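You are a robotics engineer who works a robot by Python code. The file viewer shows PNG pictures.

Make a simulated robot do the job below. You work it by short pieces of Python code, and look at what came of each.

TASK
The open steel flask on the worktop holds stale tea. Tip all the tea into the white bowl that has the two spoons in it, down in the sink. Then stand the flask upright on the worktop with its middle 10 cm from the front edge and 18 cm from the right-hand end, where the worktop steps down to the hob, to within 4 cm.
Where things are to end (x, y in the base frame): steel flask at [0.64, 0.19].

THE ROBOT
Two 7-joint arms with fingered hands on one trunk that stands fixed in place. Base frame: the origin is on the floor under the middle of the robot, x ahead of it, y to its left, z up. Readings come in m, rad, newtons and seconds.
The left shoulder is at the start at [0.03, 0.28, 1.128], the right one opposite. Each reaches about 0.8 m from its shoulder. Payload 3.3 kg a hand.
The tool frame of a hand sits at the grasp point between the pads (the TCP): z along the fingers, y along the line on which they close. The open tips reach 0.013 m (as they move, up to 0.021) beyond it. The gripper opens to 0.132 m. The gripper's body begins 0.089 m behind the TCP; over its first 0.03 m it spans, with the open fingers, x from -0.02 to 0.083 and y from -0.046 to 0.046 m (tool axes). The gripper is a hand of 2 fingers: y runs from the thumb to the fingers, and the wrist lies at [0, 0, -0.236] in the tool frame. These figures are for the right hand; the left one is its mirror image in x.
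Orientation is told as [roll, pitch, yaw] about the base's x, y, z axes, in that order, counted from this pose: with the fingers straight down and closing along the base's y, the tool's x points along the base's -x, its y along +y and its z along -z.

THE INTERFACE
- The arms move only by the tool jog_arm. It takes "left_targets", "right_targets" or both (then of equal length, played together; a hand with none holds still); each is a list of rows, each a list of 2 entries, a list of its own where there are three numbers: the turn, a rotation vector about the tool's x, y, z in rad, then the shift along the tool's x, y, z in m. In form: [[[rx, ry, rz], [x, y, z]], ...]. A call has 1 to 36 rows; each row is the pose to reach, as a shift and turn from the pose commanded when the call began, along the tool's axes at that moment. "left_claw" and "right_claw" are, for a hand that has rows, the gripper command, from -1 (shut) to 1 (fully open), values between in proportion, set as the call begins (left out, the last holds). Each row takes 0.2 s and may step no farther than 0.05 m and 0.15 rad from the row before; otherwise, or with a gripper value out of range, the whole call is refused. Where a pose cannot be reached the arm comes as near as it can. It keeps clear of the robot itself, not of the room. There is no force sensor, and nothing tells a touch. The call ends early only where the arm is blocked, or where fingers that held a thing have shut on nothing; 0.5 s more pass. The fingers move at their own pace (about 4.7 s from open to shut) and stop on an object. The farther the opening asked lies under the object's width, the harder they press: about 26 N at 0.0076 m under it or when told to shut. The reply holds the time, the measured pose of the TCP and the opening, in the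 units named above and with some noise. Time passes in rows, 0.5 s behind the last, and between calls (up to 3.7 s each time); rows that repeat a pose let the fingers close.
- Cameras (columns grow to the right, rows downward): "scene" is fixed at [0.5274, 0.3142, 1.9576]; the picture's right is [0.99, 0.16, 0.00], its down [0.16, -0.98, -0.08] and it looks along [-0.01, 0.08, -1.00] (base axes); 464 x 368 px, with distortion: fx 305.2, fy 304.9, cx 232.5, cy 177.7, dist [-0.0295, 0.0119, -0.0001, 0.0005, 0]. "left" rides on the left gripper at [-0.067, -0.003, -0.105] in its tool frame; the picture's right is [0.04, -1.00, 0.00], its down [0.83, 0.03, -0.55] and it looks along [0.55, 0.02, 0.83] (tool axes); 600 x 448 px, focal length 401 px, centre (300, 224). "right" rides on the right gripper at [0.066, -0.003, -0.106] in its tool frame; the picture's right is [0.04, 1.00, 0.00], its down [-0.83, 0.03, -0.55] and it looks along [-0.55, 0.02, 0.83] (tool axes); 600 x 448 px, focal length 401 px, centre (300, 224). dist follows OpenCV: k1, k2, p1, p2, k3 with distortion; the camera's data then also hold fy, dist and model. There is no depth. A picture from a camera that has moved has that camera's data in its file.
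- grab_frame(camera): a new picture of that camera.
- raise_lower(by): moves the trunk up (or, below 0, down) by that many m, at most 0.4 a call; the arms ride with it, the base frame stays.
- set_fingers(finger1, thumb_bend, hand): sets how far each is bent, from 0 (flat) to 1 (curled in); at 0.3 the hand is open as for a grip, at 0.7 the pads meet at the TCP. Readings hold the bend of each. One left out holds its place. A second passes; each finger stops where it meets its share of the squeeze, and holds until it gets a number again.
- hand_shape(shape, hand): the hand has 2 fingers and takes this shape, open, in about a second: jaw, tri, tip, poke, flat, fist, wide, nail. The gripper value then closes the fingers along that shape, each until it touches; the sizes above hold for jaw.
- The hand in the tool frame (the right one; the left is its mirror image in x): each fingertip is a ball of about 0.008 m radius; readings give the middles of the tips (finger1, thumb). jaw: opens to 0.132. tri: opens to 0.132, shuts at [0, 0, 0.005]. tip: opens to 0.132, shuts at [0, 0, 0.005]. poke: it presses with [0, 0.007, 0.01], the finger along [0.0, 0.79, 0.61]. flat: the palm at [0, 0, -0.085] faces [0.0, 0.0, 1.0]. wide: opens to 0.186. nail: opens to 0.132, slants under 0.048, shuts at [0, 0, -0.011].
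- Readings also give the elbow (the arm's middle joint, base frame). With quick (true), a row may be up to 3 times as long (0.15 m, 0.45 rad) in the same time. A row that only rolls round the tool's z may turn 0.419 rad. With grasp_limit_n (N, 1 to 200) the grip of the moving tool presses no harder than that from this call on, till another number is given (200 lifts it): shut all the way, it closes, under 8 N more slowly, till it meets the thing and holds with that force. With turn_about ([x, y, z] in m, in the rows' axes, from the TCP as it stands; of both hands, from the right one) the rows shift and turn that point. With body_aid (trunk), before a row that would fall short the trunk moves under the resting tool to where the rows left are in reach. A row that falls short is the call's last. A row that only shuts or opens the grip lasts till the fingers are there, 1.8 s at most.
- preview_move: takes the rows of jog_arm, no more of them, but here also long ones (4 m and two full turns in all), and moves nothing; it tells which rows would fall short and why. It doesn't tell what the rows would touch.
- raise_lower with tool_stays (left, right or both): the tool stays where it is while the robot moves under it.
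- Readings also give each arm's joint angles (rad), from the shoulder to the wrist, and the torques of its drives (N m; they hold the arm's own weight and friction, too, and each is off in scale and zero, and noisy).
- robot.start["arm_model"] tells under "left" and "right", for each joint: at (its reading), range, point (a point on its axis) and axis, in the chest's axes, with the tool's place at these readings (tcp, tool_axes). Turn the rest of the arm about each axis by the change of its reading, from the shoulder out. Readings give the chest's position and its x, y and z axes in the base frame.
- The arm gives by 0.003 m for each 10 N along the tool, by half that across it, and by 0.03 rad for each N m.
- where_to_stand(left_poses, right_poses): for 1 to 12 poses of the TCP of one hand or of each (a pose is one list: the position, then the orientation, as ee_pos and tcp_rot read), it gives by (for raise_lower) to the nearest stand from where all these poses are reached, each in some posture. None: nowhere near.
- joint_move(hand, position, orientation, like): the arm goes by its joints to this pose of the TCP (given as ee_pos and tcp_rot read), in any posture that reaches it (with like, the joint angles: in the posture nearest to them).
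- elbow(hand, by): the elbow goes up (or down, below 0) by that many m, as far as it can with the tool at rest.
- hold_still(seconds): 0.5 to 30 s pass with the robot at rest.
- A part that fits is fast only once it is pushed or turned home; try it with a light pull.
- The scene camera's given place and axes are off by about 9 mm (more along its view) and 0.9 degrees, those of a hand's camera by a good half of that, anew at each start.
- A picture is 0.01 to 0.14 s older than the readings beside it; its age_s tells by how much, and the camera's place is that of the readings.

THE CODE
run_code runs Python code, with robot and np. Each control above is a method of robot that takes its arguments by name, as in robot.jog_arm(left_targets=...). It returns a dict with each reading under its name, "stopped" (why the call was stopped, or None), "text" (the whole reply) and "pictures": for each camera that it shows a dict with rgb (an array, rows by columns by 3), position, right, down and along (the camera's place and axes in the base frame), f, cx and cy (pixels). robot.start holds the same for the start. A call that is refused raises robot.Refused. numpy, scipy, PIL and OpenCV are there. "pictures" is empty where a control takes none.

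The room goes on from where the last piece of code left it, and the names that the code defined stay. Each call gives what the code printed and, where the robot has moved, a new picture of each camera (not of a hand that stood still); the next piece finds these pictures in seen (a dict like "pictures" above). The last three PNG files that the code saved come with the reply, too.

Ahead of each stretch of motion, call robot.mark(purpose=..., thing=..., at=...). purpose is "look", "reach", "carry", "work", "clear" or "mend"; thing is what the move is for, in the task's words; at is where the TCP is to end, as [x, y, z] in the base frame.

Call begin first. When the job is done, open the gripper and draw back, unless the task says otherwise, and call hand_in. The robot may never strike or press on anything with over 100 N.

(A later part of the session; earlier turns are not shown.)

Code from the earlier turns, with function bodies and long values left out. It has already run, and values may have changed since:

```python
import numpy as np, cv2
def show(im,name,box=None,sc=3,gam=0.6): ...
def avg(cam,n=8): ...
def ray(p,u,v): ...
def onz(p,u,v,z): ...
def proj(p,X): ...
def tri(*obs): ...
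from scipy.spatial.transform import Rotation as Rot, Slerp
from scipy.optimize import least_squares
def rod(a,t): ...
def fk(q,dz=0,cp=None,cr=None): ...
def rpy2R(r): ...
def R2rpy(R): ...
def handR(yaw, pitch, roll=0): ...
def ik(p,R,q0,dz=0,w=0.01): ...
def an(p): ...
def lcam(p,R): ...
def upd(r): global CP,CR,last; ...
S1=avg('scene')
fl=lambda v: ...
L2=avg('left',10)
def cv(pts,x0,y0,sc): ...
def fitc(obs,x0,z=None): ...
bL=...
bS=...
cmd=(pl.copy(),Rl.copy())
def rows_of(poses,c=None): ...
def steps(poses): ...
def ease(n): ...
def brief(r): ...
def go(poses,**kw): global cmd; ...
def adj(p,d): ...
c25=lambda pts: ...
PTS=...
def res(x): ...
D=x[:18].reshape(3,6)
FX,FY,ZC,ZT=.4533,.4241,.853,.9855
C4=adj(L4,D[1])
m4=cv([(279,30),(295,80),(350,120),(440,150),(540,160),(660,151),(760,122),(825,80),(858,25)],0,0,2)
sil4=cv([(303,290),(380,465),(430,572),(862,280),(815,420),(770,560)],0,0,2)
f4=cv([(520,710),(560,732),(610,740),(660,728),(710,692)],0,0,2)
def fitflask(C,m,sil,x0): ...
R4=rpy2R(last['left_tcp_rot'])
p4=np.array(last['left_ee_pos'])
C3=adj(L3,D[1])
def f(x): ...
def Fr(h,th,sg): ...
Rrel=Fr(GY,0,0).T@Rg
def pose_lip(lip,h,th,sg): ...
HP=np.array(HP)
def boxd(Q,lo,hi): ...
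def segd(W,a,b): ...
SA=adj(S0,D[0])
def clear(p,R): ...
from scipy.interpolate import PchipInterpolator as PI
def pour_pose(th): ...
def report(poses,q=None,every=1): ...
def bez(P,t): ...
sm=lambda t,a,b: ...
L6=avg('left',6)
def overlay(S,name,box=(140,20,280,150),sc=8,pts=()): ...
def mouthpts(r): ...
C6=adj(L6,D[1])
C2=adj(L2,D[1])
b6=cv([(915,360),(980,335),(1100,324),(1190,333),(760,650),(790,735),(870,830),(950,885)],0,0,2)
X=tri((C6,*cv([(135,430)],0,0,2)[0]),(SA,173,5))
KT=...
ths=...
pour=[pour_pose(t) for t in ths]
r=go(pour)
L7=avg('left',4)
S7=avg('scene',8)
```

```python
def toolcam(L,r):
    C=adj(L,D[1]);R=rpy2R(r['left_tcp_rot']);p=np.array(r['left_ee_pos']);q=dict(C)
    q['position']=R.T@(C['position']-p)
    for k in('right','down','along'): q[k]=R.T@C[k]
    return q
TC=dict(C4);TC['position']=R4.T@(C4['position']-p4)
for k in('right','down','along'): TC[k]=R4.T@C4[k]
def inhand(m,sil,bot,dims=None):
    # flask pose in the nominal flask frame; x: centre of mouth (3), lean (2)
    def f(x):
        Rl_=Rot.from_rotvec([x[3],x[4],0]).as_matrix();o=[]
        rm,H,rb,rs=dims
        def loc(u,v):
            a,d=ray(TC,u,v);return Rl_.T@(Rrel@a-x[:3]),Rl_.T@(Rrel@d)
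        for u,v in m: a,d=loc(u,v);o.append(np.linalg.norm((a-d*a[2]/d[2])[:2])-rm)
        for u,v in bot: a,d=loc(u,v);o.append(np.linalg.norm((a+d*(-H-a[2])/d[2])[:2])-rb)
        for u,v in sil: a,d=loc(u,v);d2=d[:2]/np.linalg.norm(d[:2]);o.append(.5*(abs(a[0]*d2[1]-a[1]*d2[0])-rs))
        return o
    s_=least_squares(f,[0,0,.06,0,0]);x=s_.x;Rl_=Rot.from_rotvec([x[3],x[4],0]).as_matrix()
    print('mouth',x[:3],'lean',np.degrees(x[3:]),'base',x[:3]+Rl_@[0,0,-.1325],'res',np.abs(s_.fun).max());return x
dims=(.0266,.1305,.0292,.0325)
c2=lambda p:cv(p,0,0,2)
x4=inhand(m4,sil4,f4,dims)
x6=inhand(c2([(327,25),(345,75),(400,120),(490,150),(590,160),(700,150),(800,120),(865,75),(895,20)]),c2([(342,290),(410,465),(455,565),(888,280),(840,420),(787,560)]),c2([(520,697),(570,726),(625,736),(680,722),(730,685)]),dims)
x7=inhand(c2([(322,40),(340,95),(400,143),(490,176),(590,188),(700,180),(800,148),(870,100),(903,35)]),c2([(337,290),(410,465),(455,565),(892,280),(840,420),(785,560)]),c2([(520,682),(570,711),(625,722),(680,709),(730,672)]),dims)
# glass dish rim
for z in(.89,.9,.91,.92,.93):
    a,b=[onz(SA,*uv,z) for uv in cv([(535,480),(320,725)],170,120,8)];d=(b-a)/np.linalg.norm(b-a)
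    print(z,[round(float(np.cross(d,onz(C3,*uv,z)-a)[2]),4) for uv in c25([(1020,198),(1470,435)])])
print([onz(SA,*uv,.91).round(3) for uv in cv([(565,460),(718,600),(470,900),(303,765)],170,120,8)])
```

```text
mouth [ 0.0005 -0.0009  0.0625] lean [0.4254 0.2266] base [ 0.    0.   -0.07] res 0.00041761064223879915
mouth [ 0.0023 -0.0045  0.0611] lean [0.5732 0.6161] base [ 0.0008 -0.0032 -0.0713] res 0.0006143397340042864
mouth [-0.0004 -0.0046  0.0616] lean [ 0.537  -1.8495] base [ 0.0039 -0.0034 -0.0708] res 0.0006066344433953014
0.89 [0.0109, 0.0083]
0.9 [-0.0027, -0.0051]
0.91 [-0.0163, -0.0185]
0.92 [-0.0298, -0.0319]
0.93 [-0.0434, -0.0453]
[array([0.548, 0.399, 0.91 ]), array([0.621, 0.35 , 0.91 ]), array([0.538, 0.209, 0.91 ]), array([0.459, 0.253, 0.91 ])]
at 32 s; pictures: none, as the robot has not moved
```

```python
from scipy.interpolate import CubicSpline
PH=-5
def place_pose(x,dz):
    Rl_=Rot.from_rotvec([x[3]-x4[3],x[4]-x4[4],0]).as_matrix()
    F=Fr(PH,0,0)@Rl_.T
    base=x[:3]+Rot.from_rotvec([x[3],x[4],0]).as_matrix()@[0,0,-.1325]
    return np.array([.64,.192,ZC+dz])-F@base,F@Rrel
ph,Rh=place_pose(x7,.02)
ki=[0,6,11,16,21,26,30,35]
kp=[cmd[0],[.311,.785,.93],[.295,.77,.96],[.312,.68,1.0],[.405,.50,1.015],[.54,.32,1.015],[.615,.222,1.0],ph]
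ko=[[29,135,-47],[42,100,-32],[47,62,-20],[43,25,-7],[25,2,0],[5,0,0],[-3,0,0],[PH,0,0]]
sp=CubicSpline(ki,np.array(kp,float),bc_type='clamped');so=PI([-3]+ki,np.array([ko[0]]+ko,float))
corr=Rot.from_matrix((Fr(PH,0,0)@Rrel).T@Rh).as_rotvec()
back=[(sp(i),Fr(*so(i))@Rrel@Rot.from_rotvec(corr*sm(i,15,30)).as_matrix()) for i in range(1,36)]
def dishclear(p,R):
    W=p+HP[:,:3]@R.T;e1=np.array([.51,.86,0]);e2=np.array([.86,-.51,0]);w=W-[.5415,.303,0]
    return float((boxd(np.stack([w@e1,w@e2,W[:,2]],1),[-.095,-.057,0],[.095,.057,.902])-HP[:,3]).min())
print(steps(back),min(dishclear(*P) for P in back));q=report(back,None,2)
print(robot.preview_move(left_targets=rows_of(back+[place_pose(x7,-.002)]))['text'])
```

```text
(np.float64(0.046794879536031654), 0.14789840828084536) 0.03234809825712273
0 [0.344 0.765 0.935] tilt 133 [ 0.35  0.9  -1.07  0.92  0.63 -1.1   0.67] 0.0 [('front', 0.023), ('rack', 0.029), ('rack2', 0.057)]
2 [0.333 0.772 0.931] tilt 122 [ 0.21  0.96 -0.84  1.05  0.54 -1.05  0.82] 0.0 [('rack', 0.031), ('front', 0.034), ('rack2', 0.061)]
4 [0.318 0.782 0.929] tilt 107 [-0.    1.01 -0.56  1.17  0.44 -0.94  1.07] 0.0 [('front', 0.039), ('rack', 0.053), ('rack2', 0.069)]
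6 [0.305 0.787 0.933] tilt 93 [-0.21  1.03 -0.33  1.26  0.38 -0.83  1.31] 0.0 [('front', 0.038), ('rack', 0.055), ('blue', 0.071)]
8 [0.298 0.783 0.944] tilt 78 [-0.41  1.02 -0.1   1.36  0.34 -0.74  1.54] 0.0 [('front', 0.046), ('rack', 0.054), ('blue', 0.07)]
10 [0.295 0.77  0.96 ] tilt 62 [-0.56  0.96  0.09  1.48  0.35 -0.66  1.72] 0.0 [('front', 0.061), ('rack', 0.062), ('blue', 0.083)]
12 [0.295 0.745 0.977] tilt 46 [-0.66  0.87  0.22  1.61  0.4  -0.6   1.86] 0.0 [('rack', 0.037), ('front', 0.064), ('spoon', 0.099)]
14 [0.303 0.706 0.993] tilt 31 [-0.68  0.77  0.26  1.76  0.45 -0.58  1.97] 0.0 [('rack', 0.037), ('front', 0.063), ('bowl', 0.129)]
16 [0.324 0.649 1.005] tilt 19 [-0.64  0.67  0.21  1.91  0.52 -0.6   1.99] 0.0 [('rack', 0.059), ('front', 0.069), ('brush', 0.115)]
18 [0.359 0.578 1.012] tilt 8 [-0.56  0.59  0.12  2.02  0.52 -0.61  2.02] 0.0 [('brush', 0.06), ('front', 0.079), ('right', 0.079)]
20 [0.405 0.5   1.015] tilt 2 [-0.42  0.53 -0.01  2.07  0.49 -0.64  1.97] 0.0 [('brush', 0.064), ('holder', 0.079), ('front', 0.085)]
22 [0.459 0.424 1.016] tilt 1 [-0.23  0.47 -0.16  2.02  0.42 -0.67  1.9 ] 0.0 [('holder', 0.067), ('front', 0.086), ('right', 0.086)]
24 [0.514 0.353 1.015] tilt 2 [-0.03  0.4  -0.26  1.9   0.31 -0.68  1.89] 0.0 [('holder', 0.072), ('front', 0.085), ('right', 0.085)]
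26 [0.563 0.29  1.014] tilt 2 [ 0.15  0.3  -0.35  1.73  0.25 -0.67  1.86] 0.0 [('holder', 0.079), ('front', 0.084), ('right', 0.084)]
28 [0.601 0.24  1.008] tilt 2 [ 0.29  0.21 -0.41  1.54  0.21 -0.61  1.85] 0.0 [('front', 0.078), ('right', 0.078), ('holder', 0.1)]
30 [0.625 0.21  0.987] tilt 2 [ 0.38  0.13 -0.45  1.32  0.21 -0.5   1.85] 0.0 [('front', 0.057), ('right', 0.057), ('holder', 0.119)]
32 [0.636 0.198 0.959] tilt 2 [ 0.43  0.08 -0.46  1.13  0.2  -0.37  1.86] 0.0 [('front', 0.028), ('right', 0.028), ('holder', 0.127)]
34 [0.639 0.196 0.944] tilt 2 [ 0.45  0.07 -0.47  1.03  0.19 -0.3   1.87] 0.0 [('front', 0.014), ('right', 0.014), ('holder', 0.128)]
every row is in reach
left fingertips at the last pose, as now bent (base frame): [[0.646, 0.23, 0.92], [0.639, 0.155, 0.921]]
at 36 s; pictures: scene
```

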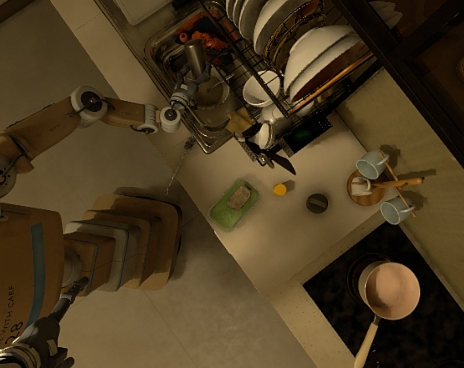

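```python
robot.mark(purpose='carry',thing='steel flask',at=fl(place_pose(x7,0)[0]))
r=go(back)
L8=avg('left',6);S8=avg('scene',8)
show(L8['rgb'],'a.png',None,2,0.55)
overlay(S8,'b.png')
overlay(S8,'c.png',box=(190,170,310,310),pts=[np.array([.64,.19,ZT+.02])])
```

```text
stopped None
time_s 44.4
left_ee_pos [0.6394, 0.1927, 0.9437]
left_tcp_rot [-0.01, -1.184, -0.083]
left_width 0.0586
left_bend [0.54, 0.5]
left_fingertips [[-0.0005, 0.0354, 0.004], [-0.0007, -0.04, 0.0036]]
left_joint angles [0.447, 0.087, -0.503, 1.063, 0.206, -0.316, 1.902]
left_joint torques [11.92, -0.46, 1.6, 6.0, 0.47, 1.11, 0.05]
left_elbow [0.1659, 0.2917, 1.0959]
chest position [0.0052, 0.0011, 1.3486]
err [ 0.0004 -0.0029 -0.0002] [0.005 0.001 0.   ]
at 52 s; pictures: scene, left, a.png, b.png, c.png
```

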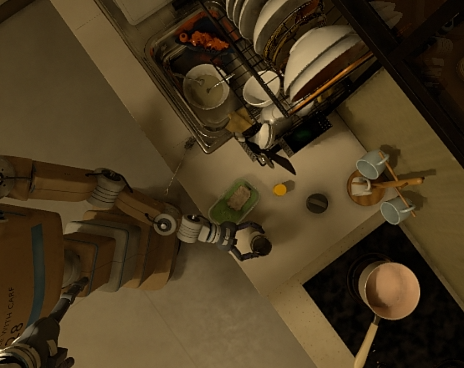

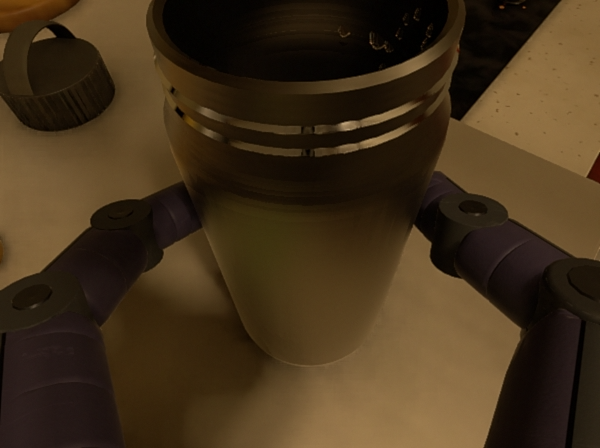

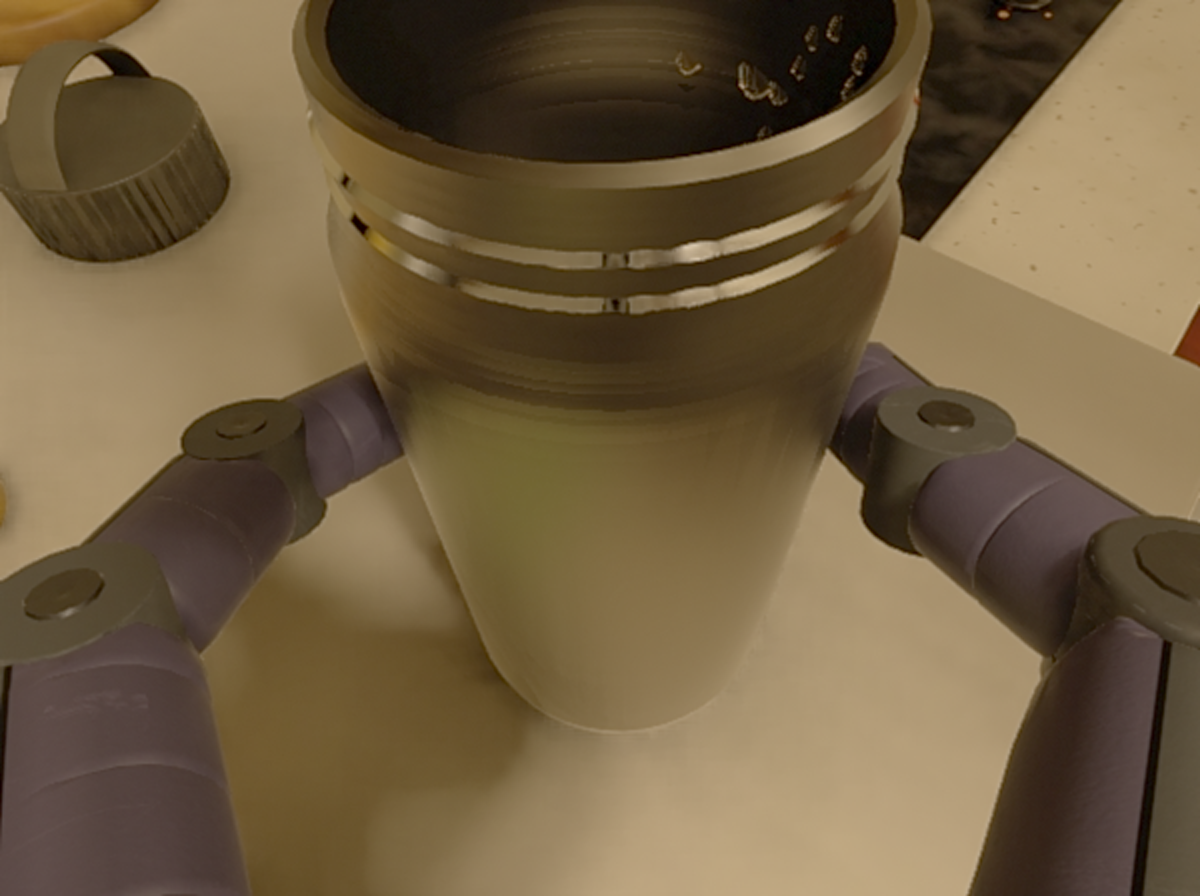

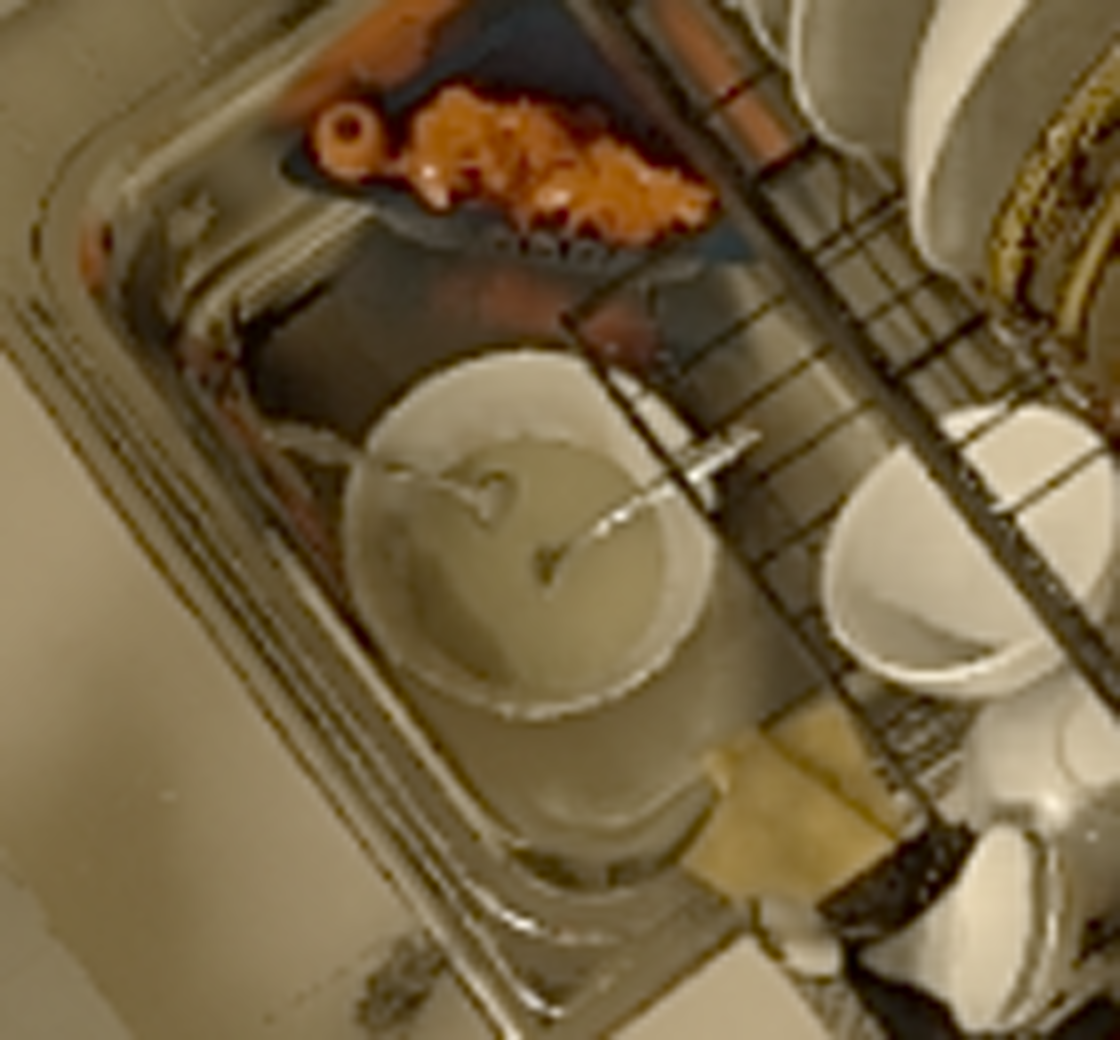

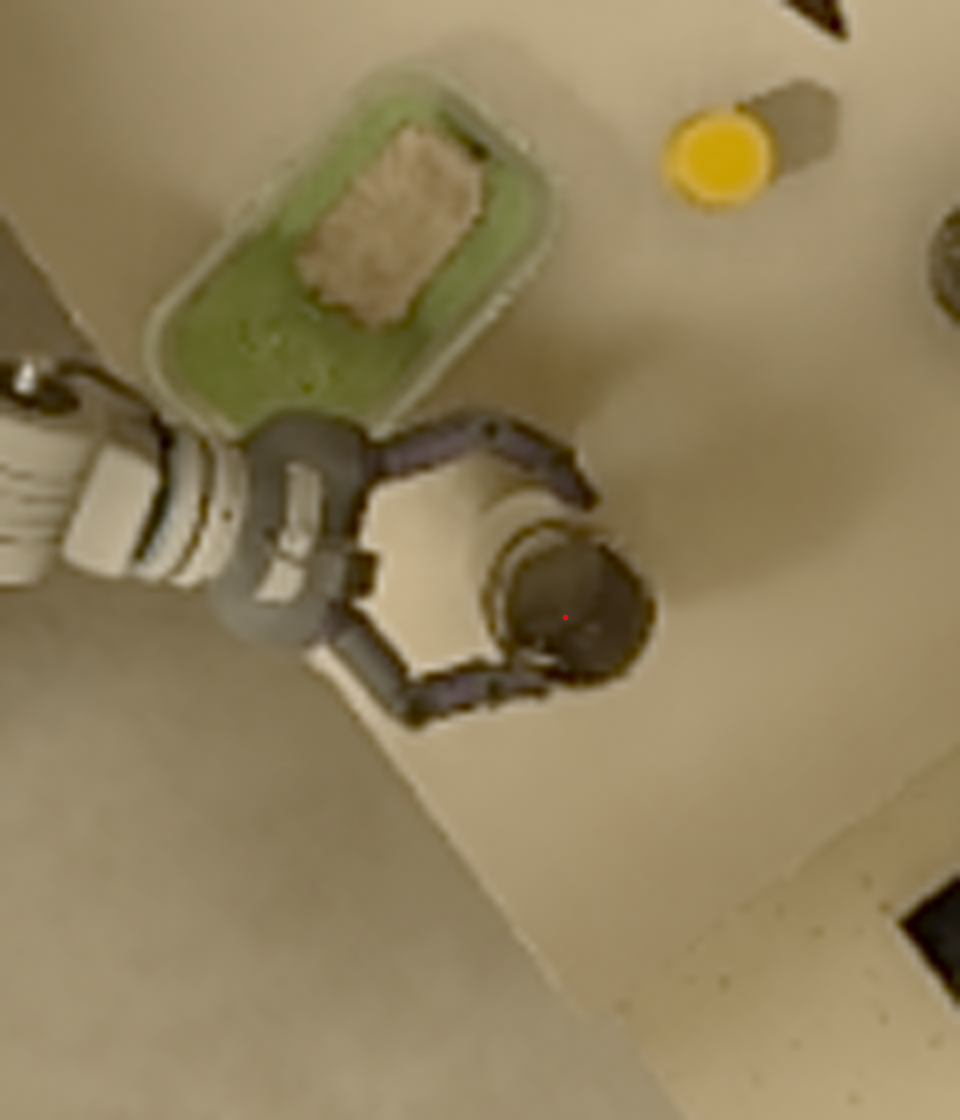

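```python
x8=x6.copy();x8[4]-=np.radians(.15)
pf,Rf=place_pose(x8,-.002);print(pf)
p0,R0c=cmd;rv=Rot.from_matrix(R0c.T@Rf).as_rotvec()
down=[(p0+(pf-p0)*t,R0c@Rot.from_rotvec(rv*min(1,t*1.6)).as_matrix()) for t in ease(5)]
robot.mark(purpose='carry',thing='steel flask',at=fl(pf))
r=go(down)
L9=avg('left',6)
show(L9['rgb'],'a.png',None,2,0.55)
```

```text
[0.6388 0.1955 0.9223]
stopped None
time_s 53.5
left_ee_pos [0.6396, 0.195, 0.9232]
left_tcp_rot [-0.015, -1.222, -0.077]
left_width 0.0586
left_bend [0.54, 0.5]
left_fingertips [[-0.0005, 0.0354, 0.004], [-0.0007, -0.04, 0.0036]]
left_joint angles [0.461, 0.058, -0.501, 0.915, 0.223, -0.157, 1.909]
left_joint torques [10.59, -0.53, 1.43, 4.73, 0.32, 0.68, 0.05]
left_elbow [0.1693, 0.284, 1.0986]
chest position [0.0041, 0.0015, 1.349]
err [ 0.0008 -0.0005  0.0009] [ 0.004  0.004 -0.001]
at 57 s; pictures: scene, left, a.png
```

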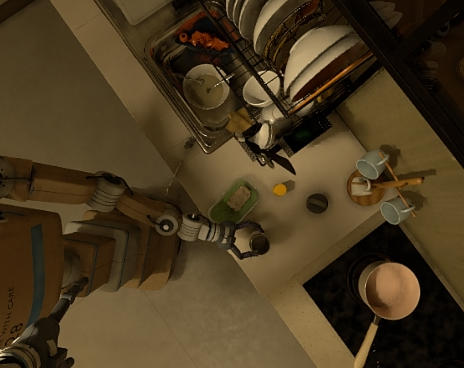

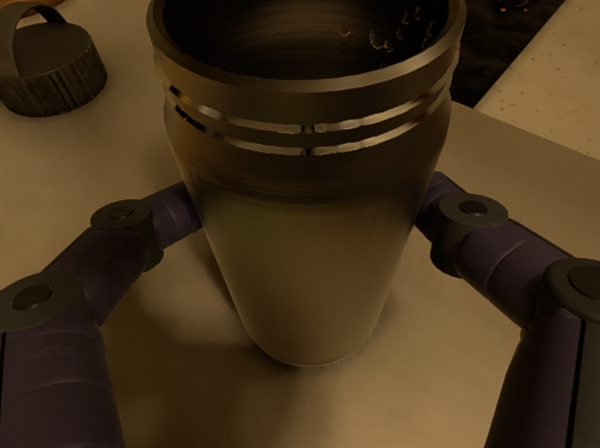

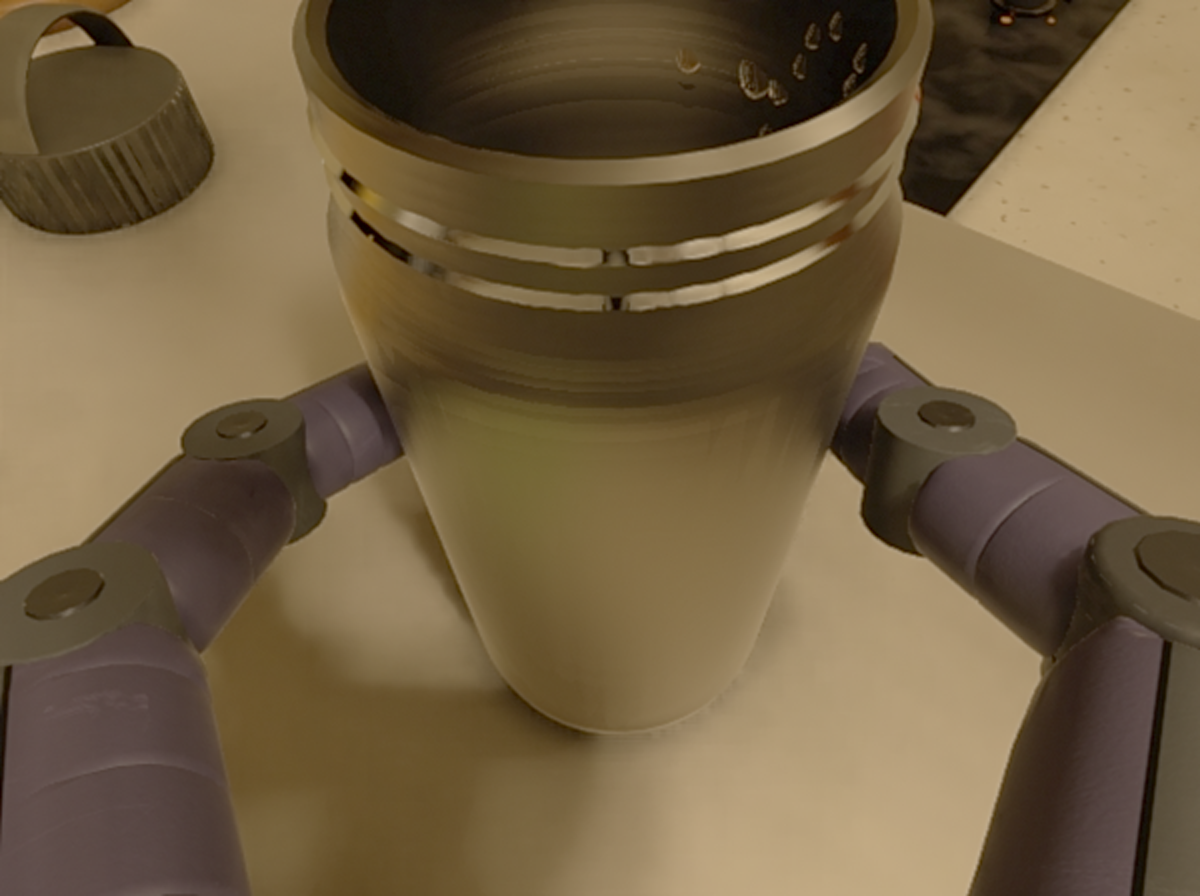

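```python
pend=pf-0.15*Rf[:,2]+[0,0,.06]
ret=[(pf,Rf)]*5+[(bez([pf,pf-0.10*Rf[:,2],pend],t),Rf) for t in ease(8)]
print(steps(ret))
robot.mark(purpose='clear',thing='steel flask',at=fl(pend))
r=go(ret,left_claw=1)
LA=avg('left',6);SB=avg('scene',10);RB_=avg('right',6)
show(LA['rgb'],'a.png',None,2,0.55)
show(np.hstack([S1['rgb'][:320,130:440],SB['rgb'][:320,130:440]]),'b.png',None,3,0.6)
show(SB['rgb'],'c.png',(235,220,285,270),16,0.45)
```

```text
(np.float64(0.034785710233446655), 2.7087073480558077e-17)
stopped None
time_s 61.5
left_ee_pos [0.4996, 0.2096, 1.035]
left_tcp_rot [-0.012, -1.223, -0.079]
left_width 0.131
left_bend [0.3, 0.31]
left_fingertips [[0.0006, 0.0744, 0.0046], [-0.0003, -0.0752, 0.0038]]
left_joint angles [0.0, 0.284, -0.529, 2.0, 0.433, -0.7, 1.684]
left_joint torques [5.4, 0.06, 1.32, 4.91, 0.16, 0.87, -0.01]
left_elbow [0.0435, 0.3489, 1.0695]
chest position [0.0042, 0.0014, 1.3493]
err [0.0014 0.0017 0.0019] [ 0.003  0.003 -0.   ]
at 73 s; pictures: scene, left, a.png, b.png, c.png
```

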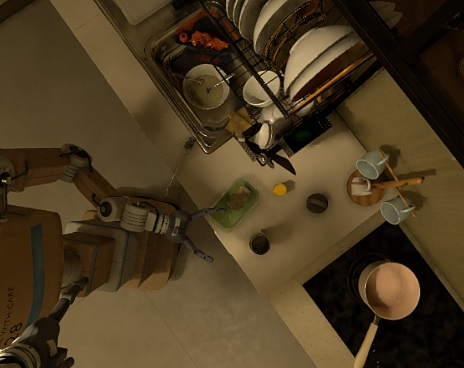

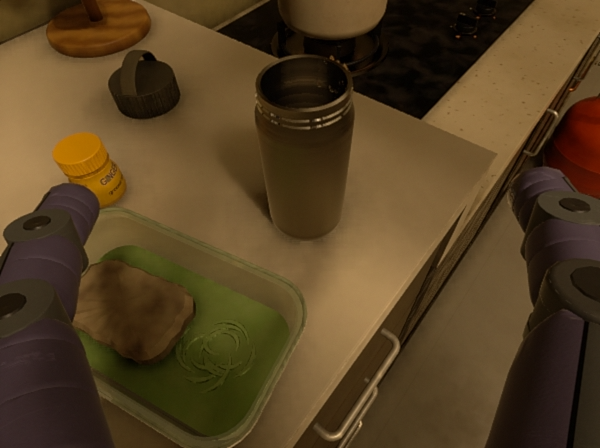

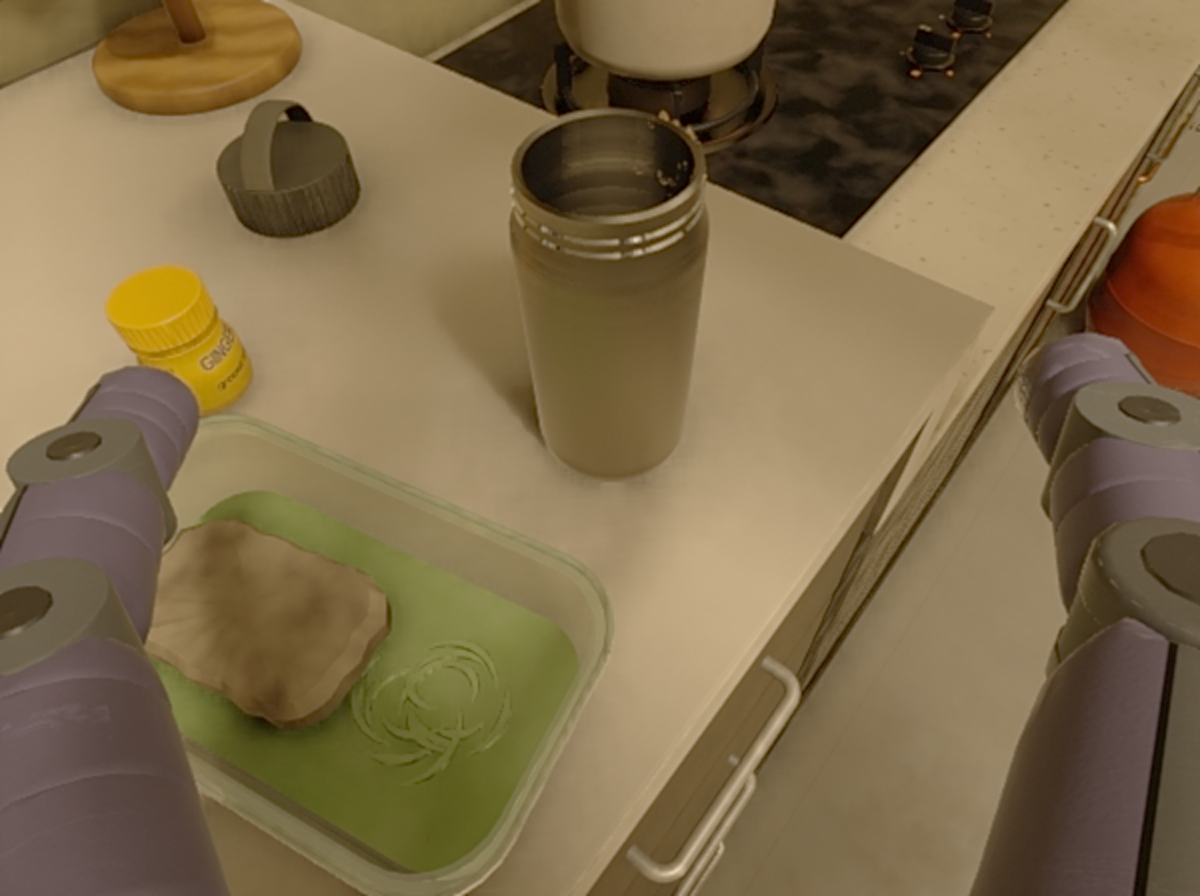

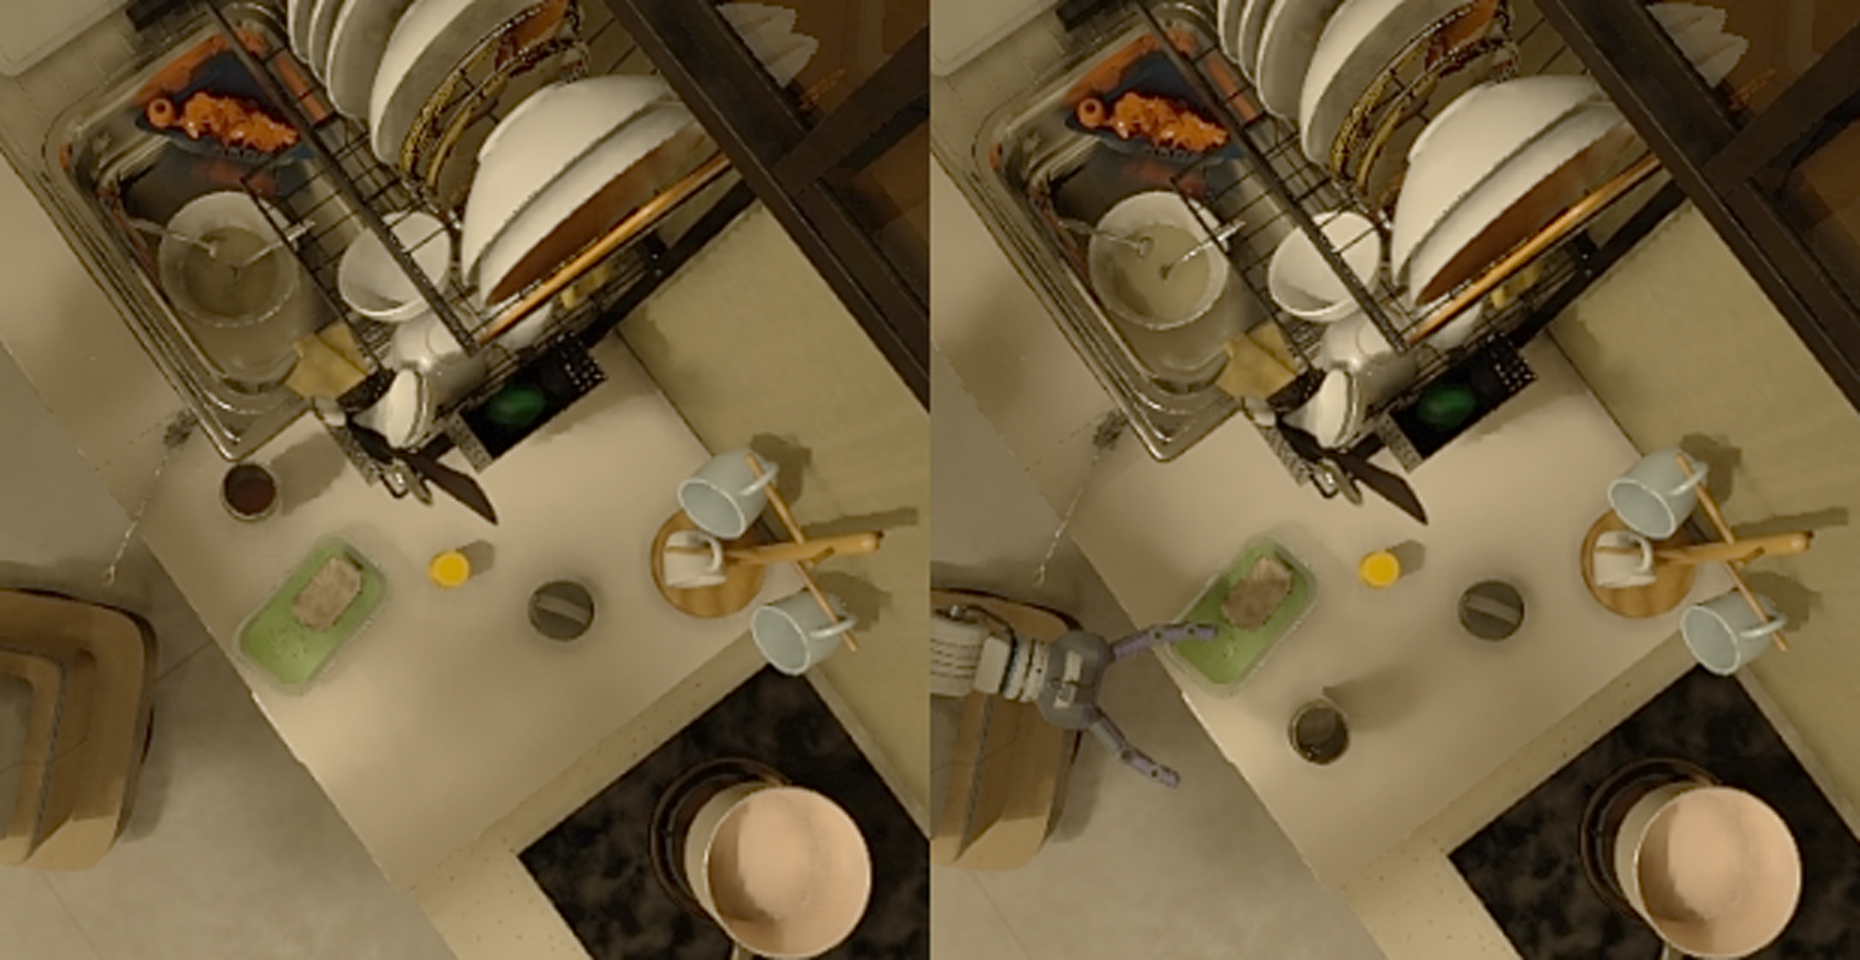

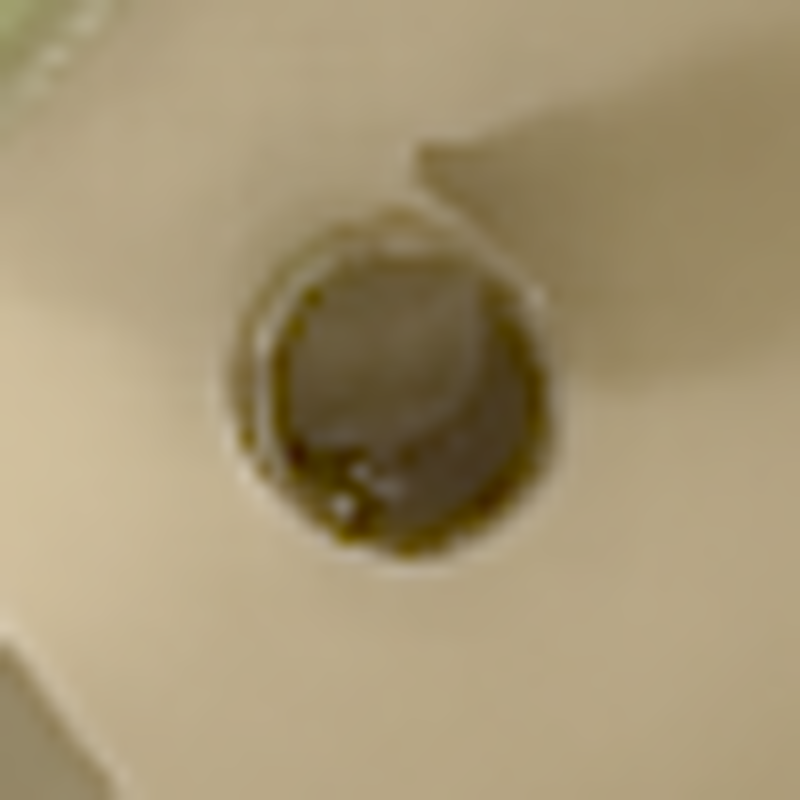

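```python
CA=adj(LA,D[1])
b,_=fitc([(CA,c2([(545,443),(570,466),(610,478),(650,469),(678,442)]))],[.64,.19,.03,0],ZC+.002);print('base',b)
print('mouth',onz(CA,304,82,ZT),onz(SA,*cv([(408,405)],235,220,16)[0],ZT))
co=onz(CA,*c2([(993,307)])[0],ZC);fe=onz(CA,*c2([(580,890)])[0],ZC);re=onz(CA,*c2([(430,60)])[0],ZC)
for n,e in(('front edge',fe),('right end',re)):
    d=(e-co)/np.linalg.norm(e-co);print(n,abs(np.cross(d,np.r_[b[:2],ZC]-co)[2]))
```

```text
base [0.6445 0.1922 0.0316]
mouth [0.6401 0.1914 0.9855] [0.6408 0.193  0.9855]
front edge 0.1052159651287452
right end 0.171355609545348
at 73 s; pictures: none, as the robot has not moved
```

Request:
hand_in()

```text
Handed in.
```

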